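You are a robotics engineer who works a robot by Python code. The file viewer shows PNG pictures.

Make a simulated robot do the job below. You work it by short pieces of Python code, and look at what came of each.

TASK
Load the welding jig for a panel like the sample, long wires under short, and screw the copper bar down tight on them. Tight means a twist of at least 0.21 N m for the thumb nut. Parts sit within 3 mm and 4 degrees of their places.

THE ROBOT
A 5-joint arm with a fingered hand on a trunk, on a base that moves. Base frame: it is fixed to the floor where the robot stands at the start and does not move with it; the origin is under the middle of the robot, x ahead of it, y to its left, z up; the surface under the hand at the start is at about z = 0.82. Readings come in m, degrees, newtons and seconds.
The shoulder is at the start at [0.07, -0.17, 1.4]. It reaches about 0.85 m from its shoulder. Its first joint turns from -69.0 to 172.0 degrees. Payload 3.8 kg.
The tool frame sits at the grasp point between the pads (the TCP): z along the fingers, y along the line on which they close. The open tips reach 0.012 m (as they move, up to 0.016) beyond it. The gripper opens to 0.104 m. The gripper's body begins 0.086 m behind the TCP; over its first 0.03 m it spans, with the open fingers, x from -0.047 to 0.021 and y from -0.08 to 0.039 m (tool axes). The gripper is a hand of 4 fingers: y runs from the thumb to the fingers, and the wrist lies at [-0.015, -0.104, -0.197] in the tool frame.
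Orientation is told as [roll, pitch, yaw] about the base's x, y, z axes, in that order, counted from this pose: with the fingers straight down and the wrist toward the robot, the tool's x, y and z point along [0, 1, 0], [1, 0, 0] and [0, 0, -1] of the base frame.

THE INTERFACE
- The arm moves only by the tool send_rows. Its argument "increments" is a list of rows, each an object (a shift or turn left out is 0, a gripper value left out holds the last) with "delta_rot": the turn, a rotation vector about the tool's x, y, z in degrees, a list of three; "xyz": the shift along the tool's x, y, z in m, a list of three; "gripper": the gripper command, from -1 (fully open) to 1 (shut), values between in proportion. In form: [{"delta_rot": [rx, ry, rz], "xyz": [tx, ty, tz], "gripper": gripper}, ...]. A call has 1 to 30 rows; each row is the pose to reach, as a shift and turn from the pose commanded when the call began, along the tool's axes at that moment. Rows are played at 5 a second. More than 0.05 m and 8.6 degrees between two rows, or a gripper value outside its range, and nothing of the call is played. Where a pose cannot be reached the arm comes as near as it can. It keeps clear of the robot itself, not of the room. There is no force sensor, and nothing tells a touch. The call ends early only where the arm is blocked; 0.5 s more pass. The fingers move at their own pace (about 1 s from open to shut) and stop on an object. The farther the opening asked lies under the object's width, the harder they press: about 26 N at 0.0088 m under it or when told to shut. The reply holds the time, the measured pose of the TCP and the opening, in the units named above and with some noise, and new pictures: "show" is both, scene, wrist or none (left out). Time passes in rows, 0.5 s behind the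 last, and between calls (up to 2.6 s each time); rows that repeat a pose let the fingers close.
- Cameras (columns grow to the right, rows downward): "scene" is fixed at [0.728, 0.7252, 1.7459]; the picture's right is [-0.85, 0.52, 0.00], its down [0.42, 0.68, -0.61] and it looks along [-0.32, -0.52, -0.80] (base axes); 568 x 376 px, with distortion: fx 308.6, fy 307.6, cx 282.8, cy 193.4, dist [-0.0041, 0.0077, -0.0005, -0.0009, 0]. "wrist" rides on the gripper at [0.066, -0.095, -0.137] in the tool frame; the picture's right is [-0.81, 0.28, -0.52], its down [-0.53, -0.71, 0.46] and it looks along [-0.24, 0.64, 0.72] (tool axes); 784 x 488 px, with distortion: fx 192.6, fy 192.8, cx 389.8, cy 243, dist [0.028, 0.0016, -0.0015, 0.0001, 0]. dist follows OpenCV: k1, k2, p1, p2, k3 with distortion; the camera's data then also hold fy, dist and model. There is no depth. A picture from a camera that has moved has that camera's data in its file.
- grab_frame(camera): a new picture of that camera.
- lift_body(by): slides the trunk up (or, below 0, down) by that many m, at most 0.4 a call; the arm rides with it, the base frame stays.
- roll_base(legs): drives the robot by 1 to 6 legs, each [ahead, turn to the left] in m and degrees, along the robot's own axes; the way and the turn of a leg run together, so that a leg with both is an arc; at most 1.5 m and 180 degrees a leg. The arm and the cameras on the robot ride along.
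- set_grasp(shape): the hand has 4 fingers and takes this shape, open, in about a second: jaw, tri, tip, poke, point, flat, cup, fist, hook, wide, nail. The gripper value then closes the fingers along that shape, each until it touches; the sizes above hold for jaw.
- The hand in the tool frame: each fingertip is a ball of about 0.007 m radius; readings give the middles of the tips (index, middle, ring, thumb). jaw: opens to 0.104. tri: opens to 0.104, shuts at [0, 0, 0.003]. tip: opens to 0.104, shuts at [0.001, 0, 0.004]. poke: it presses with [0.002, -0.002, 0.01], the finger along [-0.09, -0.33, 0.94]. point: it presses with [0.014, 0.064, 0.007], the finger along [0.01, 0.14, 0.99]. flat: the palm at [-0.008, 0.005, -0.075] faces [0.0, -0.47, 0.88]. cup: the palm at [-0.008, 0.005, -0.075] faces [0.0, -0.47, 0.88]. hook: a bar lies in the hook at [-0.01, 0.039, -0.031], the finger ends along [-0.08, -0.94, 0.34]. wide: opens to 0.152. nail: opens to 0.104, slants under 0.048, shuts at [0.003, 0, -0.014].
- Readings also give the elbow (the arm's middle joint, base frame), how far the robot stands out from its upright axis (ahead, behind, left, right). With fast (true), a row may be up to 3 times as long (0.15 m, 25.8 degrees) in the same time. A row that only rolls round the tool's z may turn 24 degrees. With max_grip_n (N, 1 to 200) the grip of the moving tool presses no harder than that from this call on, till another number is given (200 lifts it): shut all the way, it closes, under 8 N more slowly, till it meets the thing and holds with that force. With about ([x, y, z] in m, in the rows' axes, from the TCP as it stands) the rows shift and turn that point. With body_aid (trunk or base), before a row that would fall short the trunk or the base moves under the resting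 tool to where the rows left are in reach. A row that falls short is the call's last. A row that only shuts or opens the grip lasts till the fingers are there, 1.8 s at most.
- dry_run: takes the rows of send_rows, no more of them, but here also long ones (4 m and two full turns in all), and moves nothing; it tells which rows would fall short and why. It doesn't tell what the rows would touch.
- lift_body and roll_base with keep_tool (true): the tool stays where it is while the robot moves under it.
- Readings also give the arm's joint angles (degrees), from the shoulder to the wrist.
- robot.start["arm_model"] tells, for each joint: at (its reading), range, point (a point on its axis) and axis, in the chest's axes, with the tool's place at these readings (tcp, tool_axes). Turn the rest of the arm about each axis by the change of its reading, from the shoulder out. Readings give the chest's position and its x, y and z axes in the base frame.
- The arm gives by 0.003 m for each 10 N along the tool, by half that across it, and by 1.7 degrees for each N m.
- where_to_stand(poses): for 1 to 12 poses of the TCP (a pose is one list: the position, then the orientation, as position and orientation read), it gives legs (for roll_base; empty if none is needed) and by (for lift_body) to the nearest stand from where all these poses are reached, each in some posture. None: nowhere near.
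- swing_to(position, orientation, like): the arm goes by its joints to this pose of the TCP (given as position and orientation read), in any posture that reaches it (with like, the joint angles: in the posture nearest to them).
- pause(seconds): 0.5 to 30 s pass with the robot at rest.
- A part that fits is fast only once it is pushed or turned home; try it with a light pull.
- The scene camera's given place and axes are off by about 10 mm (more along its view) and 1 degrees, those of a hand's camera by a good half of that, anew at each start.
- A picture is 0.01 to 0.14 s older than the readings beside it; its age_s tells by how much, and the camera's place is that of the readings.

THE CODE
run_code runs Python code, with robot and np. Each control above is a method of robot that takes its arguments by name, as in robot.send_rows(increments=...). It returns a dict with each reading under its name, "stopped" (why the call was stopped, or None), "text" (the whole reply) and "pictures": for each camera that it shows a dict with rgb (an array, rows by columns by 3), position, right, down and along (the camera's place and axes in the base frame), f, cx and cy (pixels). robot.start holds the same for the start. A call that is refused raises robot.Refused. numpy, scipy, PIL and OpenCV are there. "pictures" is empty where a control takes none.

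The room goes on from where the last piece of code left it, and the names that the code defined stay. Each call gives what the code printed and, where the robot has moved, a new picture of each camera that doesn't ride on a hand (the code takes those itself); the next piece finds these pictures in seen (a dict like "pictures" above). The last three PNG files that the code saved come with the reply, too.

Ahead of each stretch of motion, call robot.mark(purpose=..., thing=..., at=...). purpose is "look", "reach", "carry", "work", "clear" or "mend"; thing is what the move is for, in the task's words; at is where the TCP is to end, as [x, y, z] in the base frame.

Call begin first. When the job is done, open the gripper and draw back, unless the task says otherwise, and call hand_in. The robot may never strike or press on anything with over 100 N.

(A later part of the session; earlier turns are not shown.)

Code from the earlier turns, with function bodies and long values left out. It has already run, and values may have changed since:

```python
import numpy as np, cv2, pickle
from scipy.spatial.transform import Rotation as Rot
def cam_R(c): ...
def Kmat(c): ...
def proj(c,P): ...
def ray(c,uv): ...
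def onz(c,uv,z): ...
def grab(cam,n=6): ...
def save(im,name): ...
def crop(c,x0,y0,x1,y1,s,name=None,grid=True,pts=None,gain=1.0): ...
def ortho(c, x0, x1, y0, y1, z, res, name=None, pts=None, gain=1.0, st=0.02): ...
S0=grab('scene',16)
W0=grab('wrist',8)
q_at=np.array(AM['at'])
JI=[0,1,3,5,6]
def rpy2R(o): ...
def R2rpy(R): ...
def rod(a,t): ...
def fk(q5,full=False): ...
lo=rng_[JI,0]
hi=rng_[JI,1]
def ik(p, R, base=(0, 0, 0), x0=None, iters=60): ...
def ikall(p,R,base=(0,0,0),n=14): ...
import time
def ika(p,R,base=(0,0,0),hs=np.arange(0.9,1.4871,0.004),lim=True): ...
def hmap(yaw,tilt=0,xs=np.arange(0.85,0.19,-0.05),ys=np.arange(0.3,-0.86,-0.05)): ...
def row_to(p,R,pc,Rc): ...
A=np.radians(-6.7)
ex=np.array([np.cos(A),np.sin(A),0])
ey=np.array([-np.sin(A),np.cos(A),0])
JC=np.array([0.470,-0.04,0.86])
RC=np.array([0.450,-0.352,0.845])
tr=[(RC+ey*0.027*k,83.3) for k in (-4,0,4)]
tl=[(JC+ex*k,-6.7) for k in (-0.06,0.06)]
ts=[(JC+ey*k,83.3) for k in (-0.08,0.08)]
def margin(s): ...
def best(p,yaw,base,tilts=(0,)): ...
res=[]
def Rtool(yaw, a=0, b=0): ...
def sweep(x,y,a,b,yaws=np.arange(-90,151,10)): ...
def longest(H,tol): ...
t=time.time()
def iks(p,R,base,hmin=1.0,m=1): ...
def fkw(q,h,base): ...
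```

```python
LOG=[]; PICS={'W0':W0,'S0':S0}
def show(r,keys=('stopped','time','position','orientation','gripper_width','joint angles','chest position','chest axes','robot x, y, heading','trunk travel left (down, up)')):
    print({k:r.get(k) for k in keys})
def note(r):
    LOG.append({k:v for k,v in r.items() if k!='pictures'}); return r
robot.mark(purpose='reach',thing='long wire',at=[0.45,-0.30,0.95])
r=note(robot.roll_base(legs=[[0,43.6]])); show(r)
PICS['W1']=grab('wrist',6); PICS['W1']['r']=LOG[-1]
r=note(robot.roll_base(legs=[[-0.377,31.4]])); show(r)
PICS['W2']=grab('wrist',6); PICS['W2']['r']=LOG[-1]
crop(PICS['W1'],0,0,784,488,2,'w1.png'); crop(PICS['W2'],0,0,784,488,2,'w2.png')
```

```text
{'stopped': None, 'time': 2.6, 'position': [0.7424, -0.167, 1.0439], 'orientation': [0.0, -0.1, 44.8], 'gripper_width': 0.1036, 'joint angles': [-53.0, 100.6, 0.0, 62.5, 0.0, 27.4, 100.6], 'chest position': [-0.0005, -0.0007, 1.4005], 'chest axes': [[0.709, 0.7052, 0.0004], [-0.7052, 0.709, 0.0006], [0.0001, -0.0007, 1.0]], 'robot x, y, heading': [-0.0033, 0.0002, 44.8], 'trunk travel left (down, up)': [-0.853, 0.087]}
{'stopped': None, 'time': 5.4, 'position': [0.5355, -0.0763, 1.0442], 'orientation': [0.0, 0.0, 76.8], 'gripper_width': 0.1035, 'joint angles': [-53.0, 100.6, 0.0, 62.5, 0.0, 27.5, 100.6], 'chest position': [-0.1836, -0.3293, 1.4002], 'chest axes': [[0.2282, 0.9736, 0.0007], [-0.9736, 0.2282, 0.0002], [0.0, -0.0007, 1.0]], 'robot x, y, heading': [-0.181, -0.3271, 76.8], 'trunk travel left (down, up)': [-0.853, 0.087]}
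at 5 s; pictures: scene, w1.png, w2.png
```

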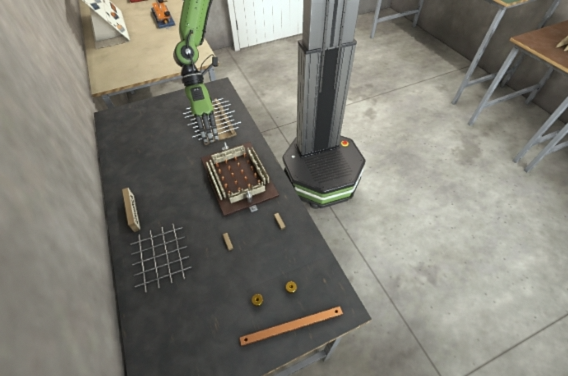

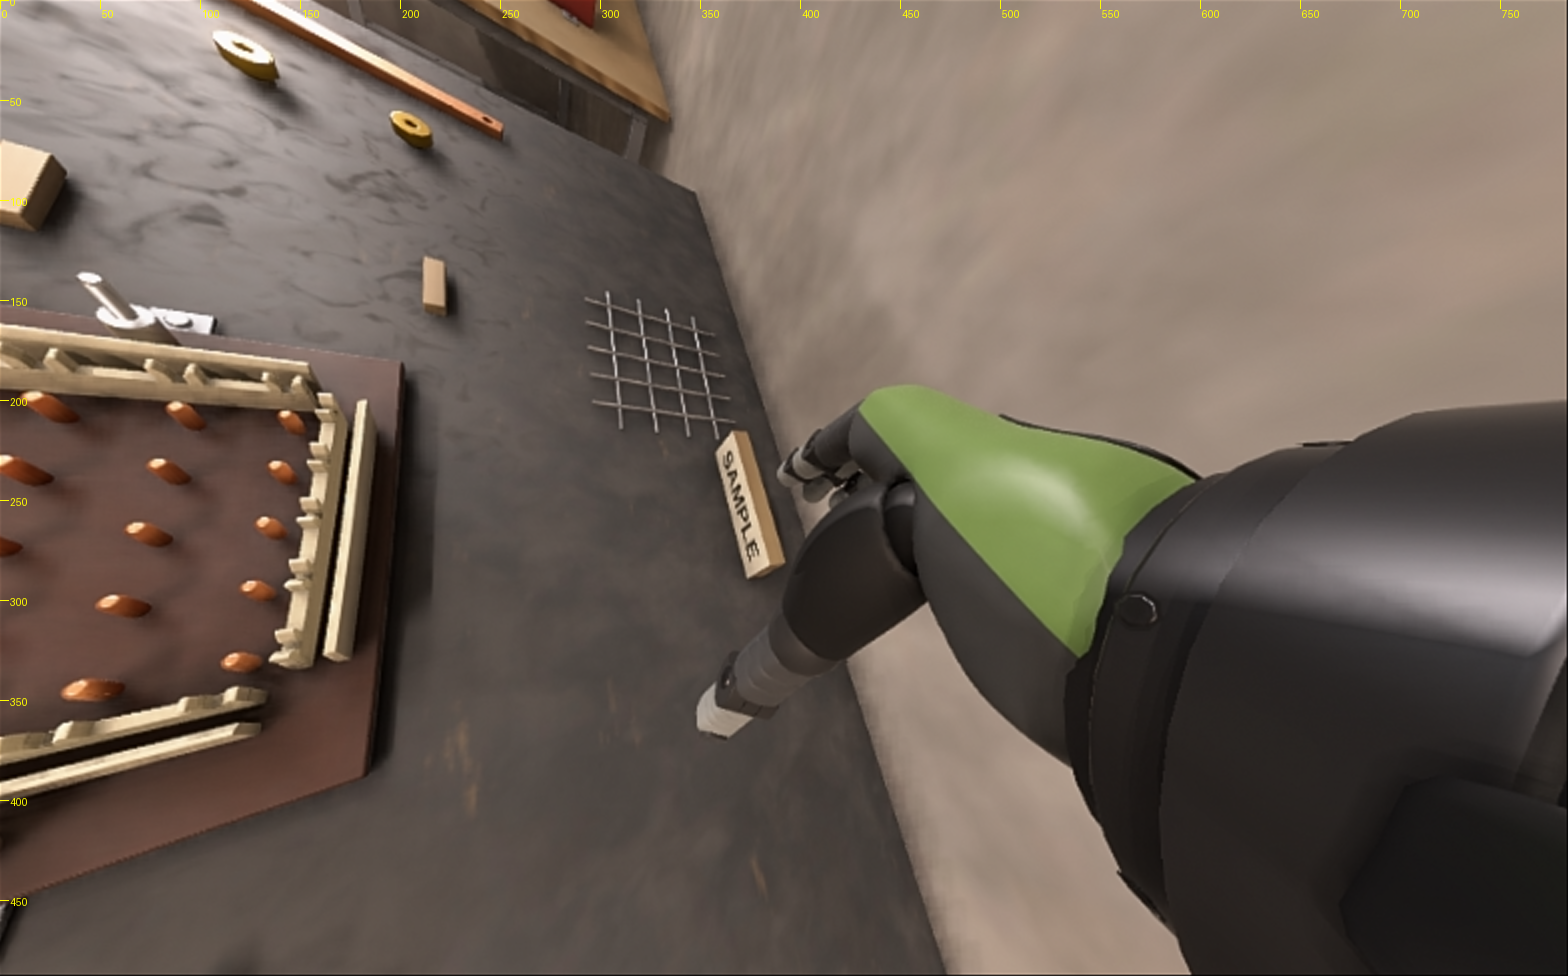

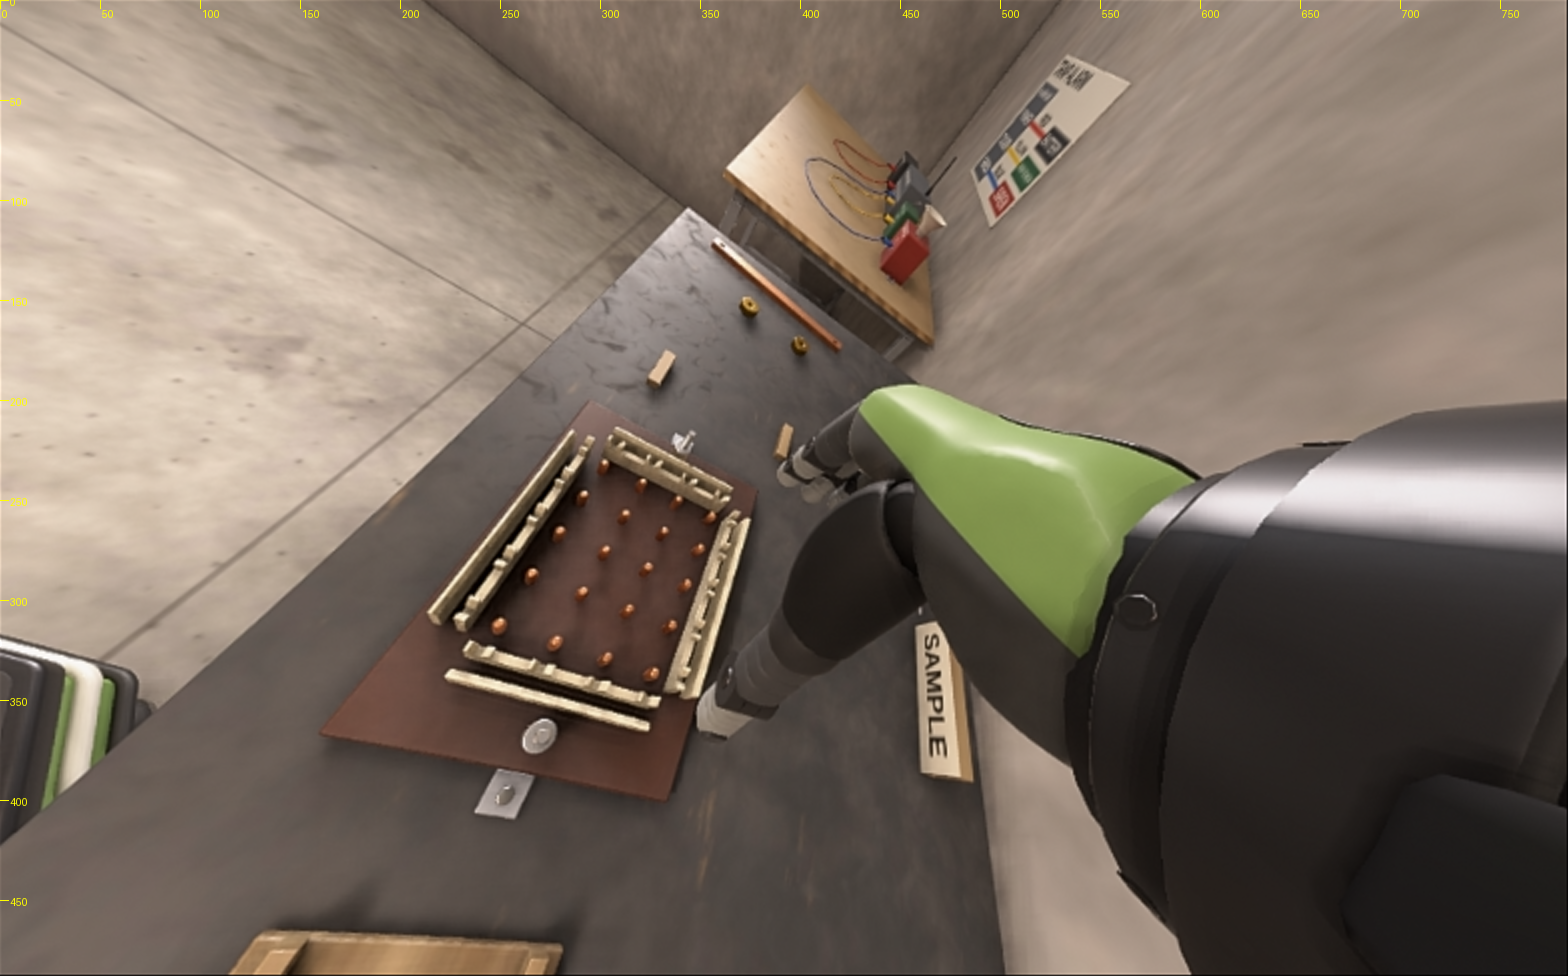

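```python
crop(PICS['W1'],0,120,220,420,5,'a.png'); crop(PICS['W2'],155,190,390,420,6,'b.png')
ortho(PICS['W2'],0.33,0.61,-0.23,0.13,0.855,0.00025,'c.png')
```

```text
at 5 s; pictures: a.png, b.png, c.png
```

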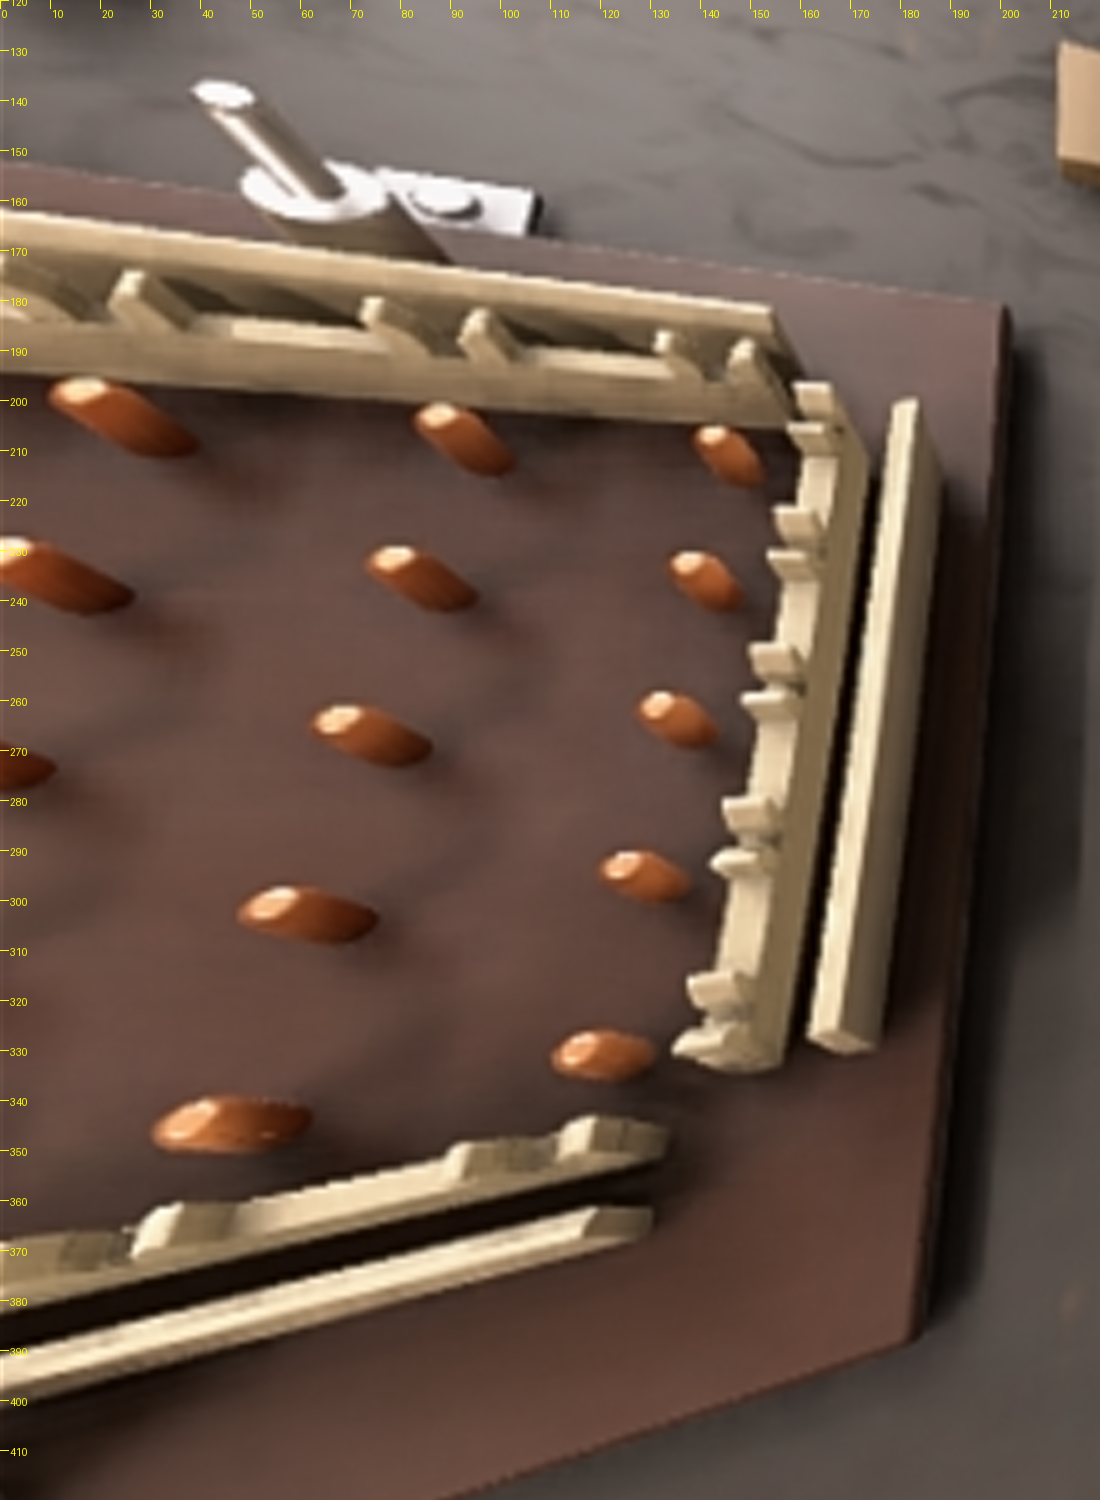

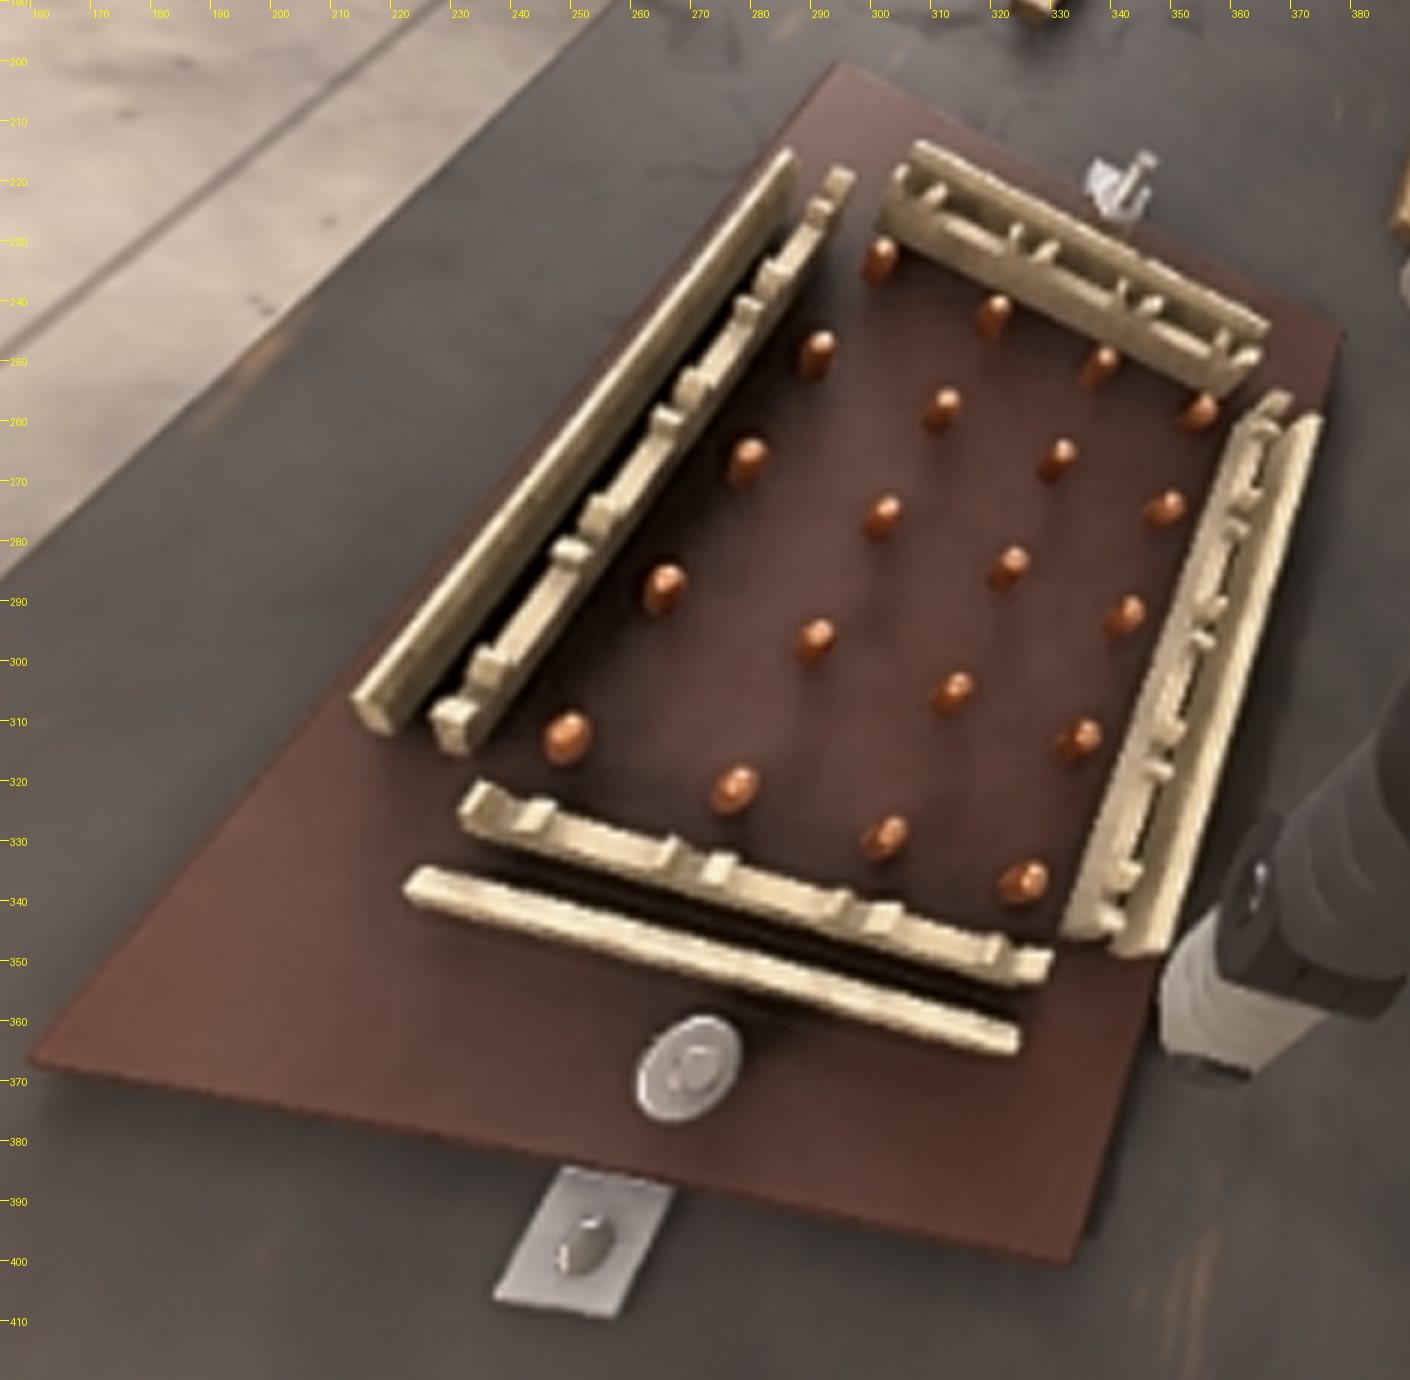

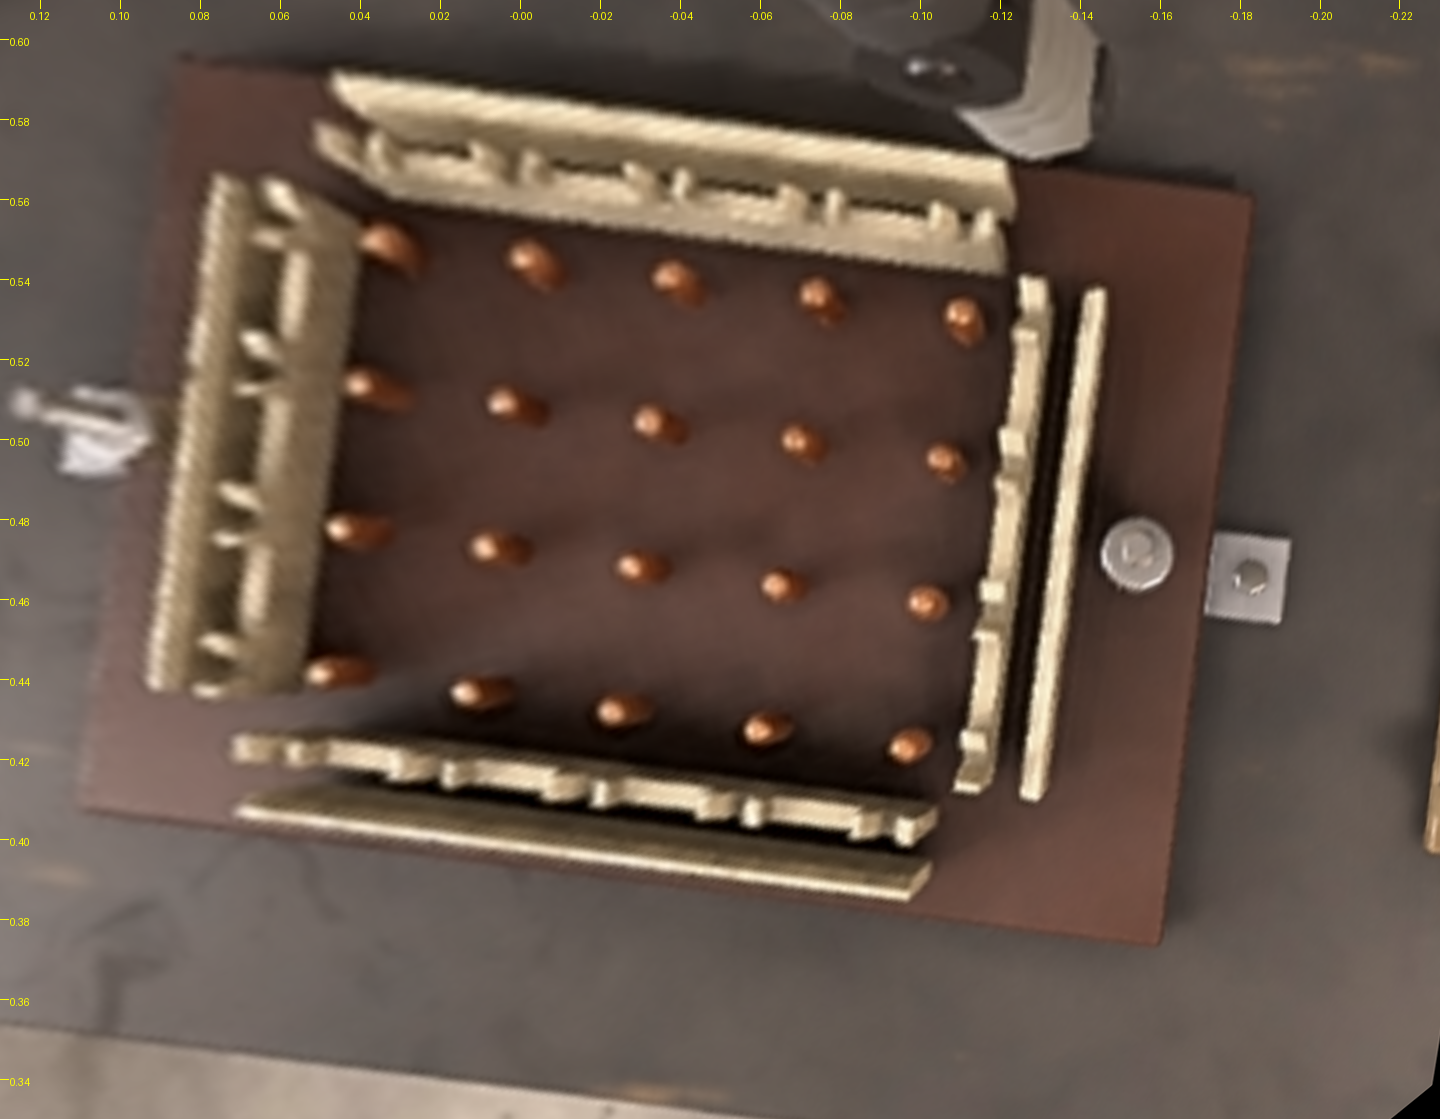

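```python
PICS['W0']['r']={k:v for k,v in robot.start.items() if k not in('pictures','arm_model')}
for k in ['W0','W1','W2']:
    c=PICS[k]; r=c['r']; Rt=rpy2R(r['orientation']); Rch=np.array(r['chest axes']).T
    print(k,'tool',Rt.T@(c['position']-r['position']),Rot.from_matrix(Rt.T@cam_R(c)).as_rotvec(degrees=True),'chest',Rch.T@(c['position']-r['chest position']),Rot.from_matrix(Rch.T@cam_R(c)).as_rotvec(degrees=True), 'tcp',Rch.T@(np.array(r['position'])-r['chest position']))
fr=[robot.grab_frame(camera='wrist') for _ in range(4)]
for f in fr: print(f['pictures']['wrist']['position'],f['pictures']['wrist']['along'],f['pictures']['wrist']['age_s'],f['pictures']['wrist']['rgb'].mean(),f['taken'])
print(np.std(fr[0]['pictures']['wrist']['rgb'].astype(float)-fr[1]['pictures']['wrist']['rgb']))
print(PICS['W2']['position'])
```

```text
W0 tool [ 0.0683 -0.0934 -0.1367] [-33.3567  48.4089 142.52  ] chest [ 0.3147 -0.5745 -0.219 ] [-137.3664   82.5878  -63.1135] tcp [ 0.4082 -0.6426 -0.3557]
W1 tool [ 0.0654 -0.0944 -0.136 ] [-33.3912  48.1105 142.497 ] chest [ 0.3148 -0.5765 -0.2206] [-137.5085   82.7552  -63.123 ] tcp [ 0.4093 -0.642  -0.3564]
W2 tool [ 0.0658 -0.0964 -0.1372] [-33.2833  48.3019 142.5102] chest [ 0.3139 -0.5766 -0.2189] [-137.4403   82.716   -62.9719] tcp [ 0.4102 -0.6425 -0.3562]
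[ 0.4494 -0.1551  1.1814] [ 0.3834  0.5724 -0.7248] 0.031 107.71046963867514 
[ 0.4494 -0.1551  1.1814] [ 0.3834  0.5724 -0.7248] 0.031 118.24229205001673 
[ 0.4494 -0.1551  1.1814] [ 0.3834  0.5724 -0.7248] 0.031 113.22315591195495 
[ 0.4494 -0.1551  1.1814] [ 0.3834  0.5724 -0.7248] 0.031 111.37134771941564 
4.714239297611734
[ 0.4494 -0.1551  1.1814]
at 5 s; pictures: none, as the robot has not moved
```

```python
class St: pass
ST=St(); ST.q=q_at[JI].copy(); ST.p,ST.R=fk(ST.q); ST.reads=[LOG[-1]]; ST.h=1.4003; ST.hreads=[LOG[-1]]
def base_now():
    P=np.mean([r['chest position'] for r in ST.reads],0); ax=np.mean([r['chest axes'][0] for r in ST.reads],0)
    return (P[0],P[1],np.degrees(np.arctan2(ax[1],ax[0])))
def h_now(): return float(np.mean([r['chest position'][2] for r in ST.hreads]))
def rec(r,hreset=False,breset=False):
    note(r)
    if breset: ST.reads=[]
    if hreset: ST.hreads=[]
    ST.reads.append(LOG[-1]); ST.hreads.append(LOG[-1]); return r
def rep(r):
    q=np.array(r['joint angles'])[JI]; p,R=fkw(ST.q,h_now(),base_now())
    print('t',r['time'],'stop',r['stopped'],'pos',r['position'],'ori',r['orientation'],'w',r['gripper_width'],'h',r['chest position'][2])
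    print('   meas-cmd mm',np.round((np.array(r['position'])-p)*1000,1),'deg',np.round(Rot.from_matrix(rpy2R(r['orientation'])@R.T).as_rotvec(degrees=True),2),'dq',np.round(q-ST.q,2))
def mkrows(qs,gs=None):
    rows=[]
    for k,q in enumerate(qs):
        p,R=fk(q); row=row_to(p,R,ST.p,ST.R)
        if gs is not None and gs[k] is not None: row['gripper']=float(gs[k])
        rows.append(row)
    return rows
def go(qs,gs=None,check=True,**kw):
    rows=mkrows(qs,gs)
    if check:
        d=robot.dry_run(increments=rows)
        if 'every row is in reach' not in d['text']: raise RuntimeError(d['text'])
    r=robot.send_rows(increments=rows,**kw)
    ST.q=np.array(qs[-1]).copy(); ST.p,ST.R=fk(ST.q); rec(r); rep(r); return r
def ease(n):
    u=np.arange(1,n+1)/n; return 0.5*(u*u*(3-2*u))+0.5*u
def jline(q0,q1,step=0.035,ang=6.0,nmin=1):
    for n in range(nmin,31):
        qs=[q0+(q1-q0)*u for u in ease(n)]
        if steps_ok([q0]+qs,step,ang): return qs
    raise RuntimeError('too long')
def steps_ok(qs,step,ang):
    F=[fk(q) for q in qs]
    return all(np.linalg.norm(a[0]-b[0])<=step and Rot.from_matrix(a[1].T@b[1]).magnitude()<=np.radians(ang) for a,b in zip(F[:-1],F[1:]))
def g_of(w): return 1-2*w/0.104
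def snap(name,n=6):
    c=grab('wrist',n); c['r']=LOG[-1]; c['q']=ST.q.copy(); c['base']=base_now(); c['h']=h_now(); PICS[name]=c; return c
B=base_now(); print(B)
s=iks([0.462,-0.27,0.845],Rtool(83.3),B); print(s)
qs=jline(ST.q,s[0][:5])
for q in qs: p,R=fkw(q,h_now(),B); print(p,R2rpy(R))
print(robot.dry_run(increments=mkrows(qs))['text'])
r=rec(robot.set_grasp(shape='tri')); print(r['text'])
```

```text
(np.float64(-0.1836), np.float64(-0.3293), np.float64(76.80869197678219))
[array([-54.4305,  72.2867,  62.6461,  31.459 ,  67.057 ,   1.3476])]
[ 0.5337 -0.0916  1.0346] [-0.0098  0.1308 77.2376]
[ 0.5312 -0.1097  1.021 ] [ 0.0057  0.2811 77.8218]
[ 0.5269 -0.1312  1.0047] [ 0.0295  0.4163 78.527 ]
[ 0.5207 -0.1548  0.9868] [ 0.0576  0.5078 79.311 ]
[ 0.5124 -0.1791  0.9683] [ 0.0827  0.5374 80.13  ]
[ 0.5023 -0.2028  0.9501] [ 0.0963  0.4998 80.9399]
[ 0.4912 -0.2247  0.9331] [ 0.0926  0.4036 81.6984]
[ 0.48   -0.2437  0.9182] [ 0.0705  0.2688 82.367 ]
[ 0.4699 -0.2591  0.9062] [ 0.0358  0.1236 82.9112]
[ 0.462  -0.27    0.8976] [-0.  -0.  83.3]
every row is in reach
fingertips at the last pose, as now bent (base frame): [[0.463, -0.211, 0.894], [0.48, -0.212, 0.893], [0.497, -0.214, 0.897], [0.455, -0.328, 0.895]]
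time: 6.3
position: [0.5368, -0.077, 1.0443]
orientation: [0.0, 0.0, 76.8]
gripper_width: 0.102
shape: tri
fingertips: [[0.0082, 0.0577, 0.0028], [-0.0098, 0.0593, 0.0033], [-0.0253, -0.0071, -0.0508], [0.0006, -0.0589, 0.0013]]
joint angles: [-53.0, 100.6, 0.0, 62.5, 0.0, 27.4, 100.6]
elbow: [0.3388, -0.3083, 1.4146]
trunk travel left (down, up): [-0.853, 0.087]
robot x, y, heading: [-0.181, -0.3271, 76.8]
stands out: [0.484, 0.272, 0.309, 0.707]
chest position: [-0.183, -0.3281, 1.4013]
chest axes: [[0.2279, 0.9737, -0.0001], [-0.9737, 0.2279, 0.0004], [0.0004, 0.0, 1.0]]
at 6 s; pictures: scene
```

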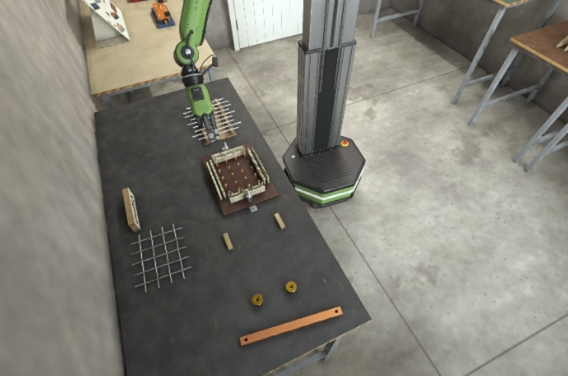

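```python
robot.mark(purpose='reach',thing='long wire',at=[0.462,-0.27,0.845])
n=len(qs); gs=[min(g_of(0.016),-1+(k+1)*0.4) for k in range(n)]
r=go(qs,gs); print(r['fingertips'])
c=snap('W3'); crop(c,0,0,784,488,2,'w.png')
```

```text
t 8.8 stop None pos [0.4627, -0.2703, 0.8979] ori [0.0, 0.0, 83.3] w 0.0166 h 1.4013
   meas-cmd mm [ 0.3 -1.1 -0.4] deg [-0.    0.   -0.01] dq [-0.07  0.01 -0.25  0.24  0.04]
[[0.0087, 0.0163, 0.0028], [-0.0086, 0.0155, 0.004], [-0.0256, -0.0075, -0.0567], [-0.0001, -0.0152, 0.0031]]
at 9 s; pictures: scene, w.png
```

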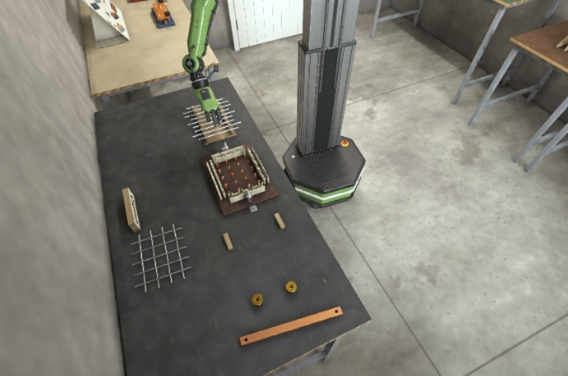

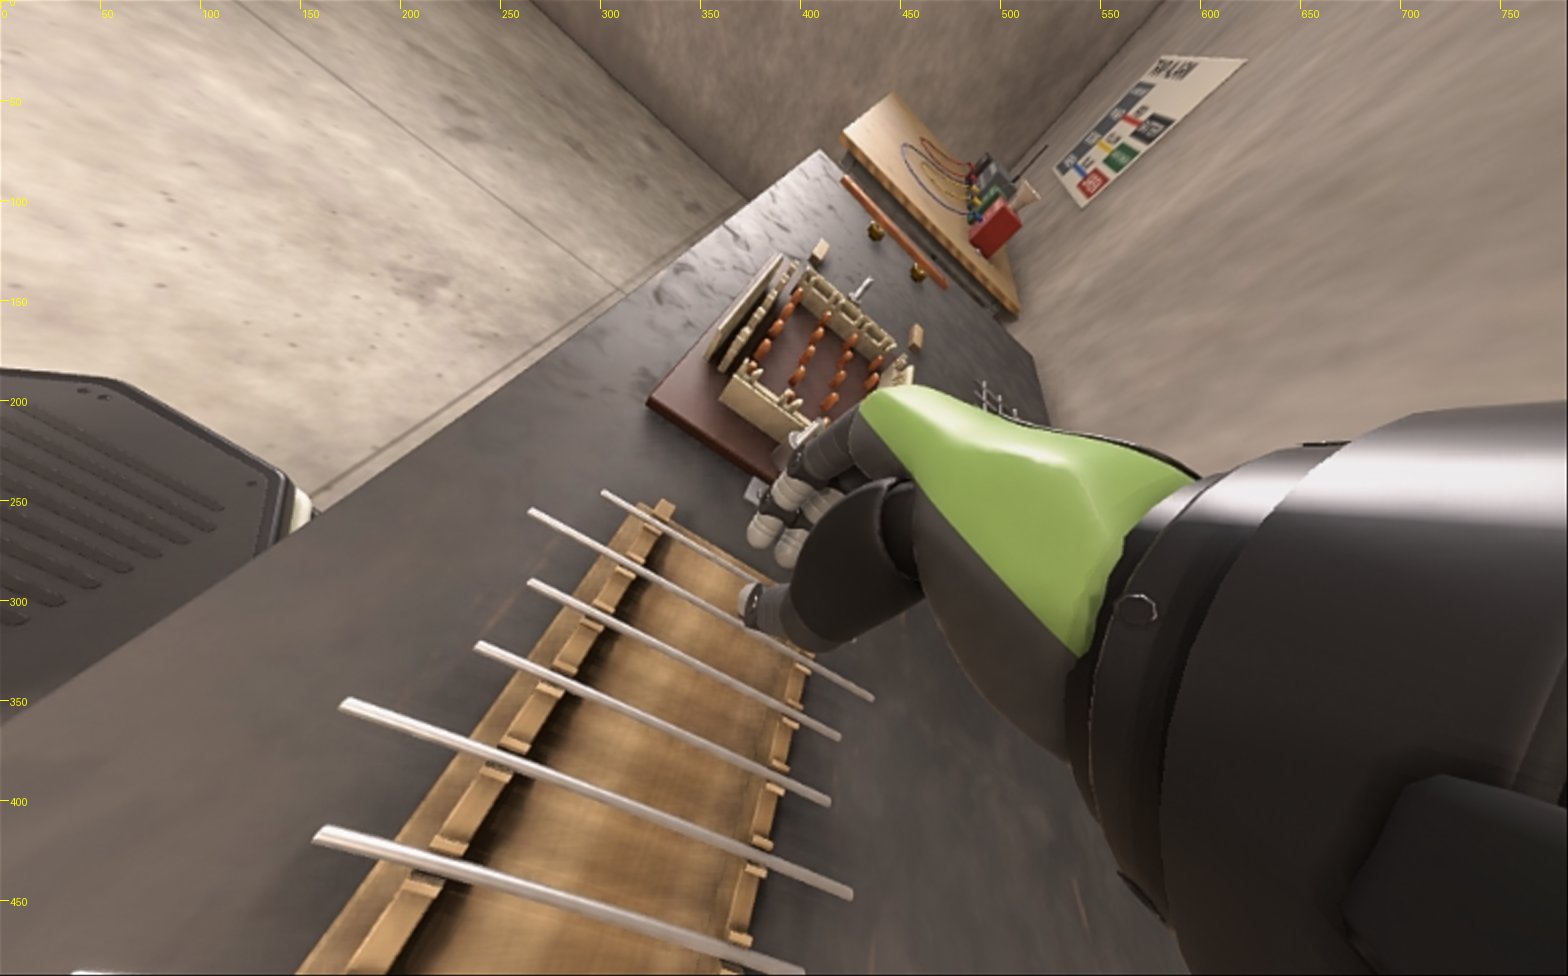

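```python
c=PICS['W3']
crop(c,140,230,320,440,7,'a.png'); crop(c,340,220,460,488,5.5,'b.png'); crop(c,315,65,485,255,7.5,'c.png')
```

```text
at 9 s; pictures: a.png, b.png, c.png
```

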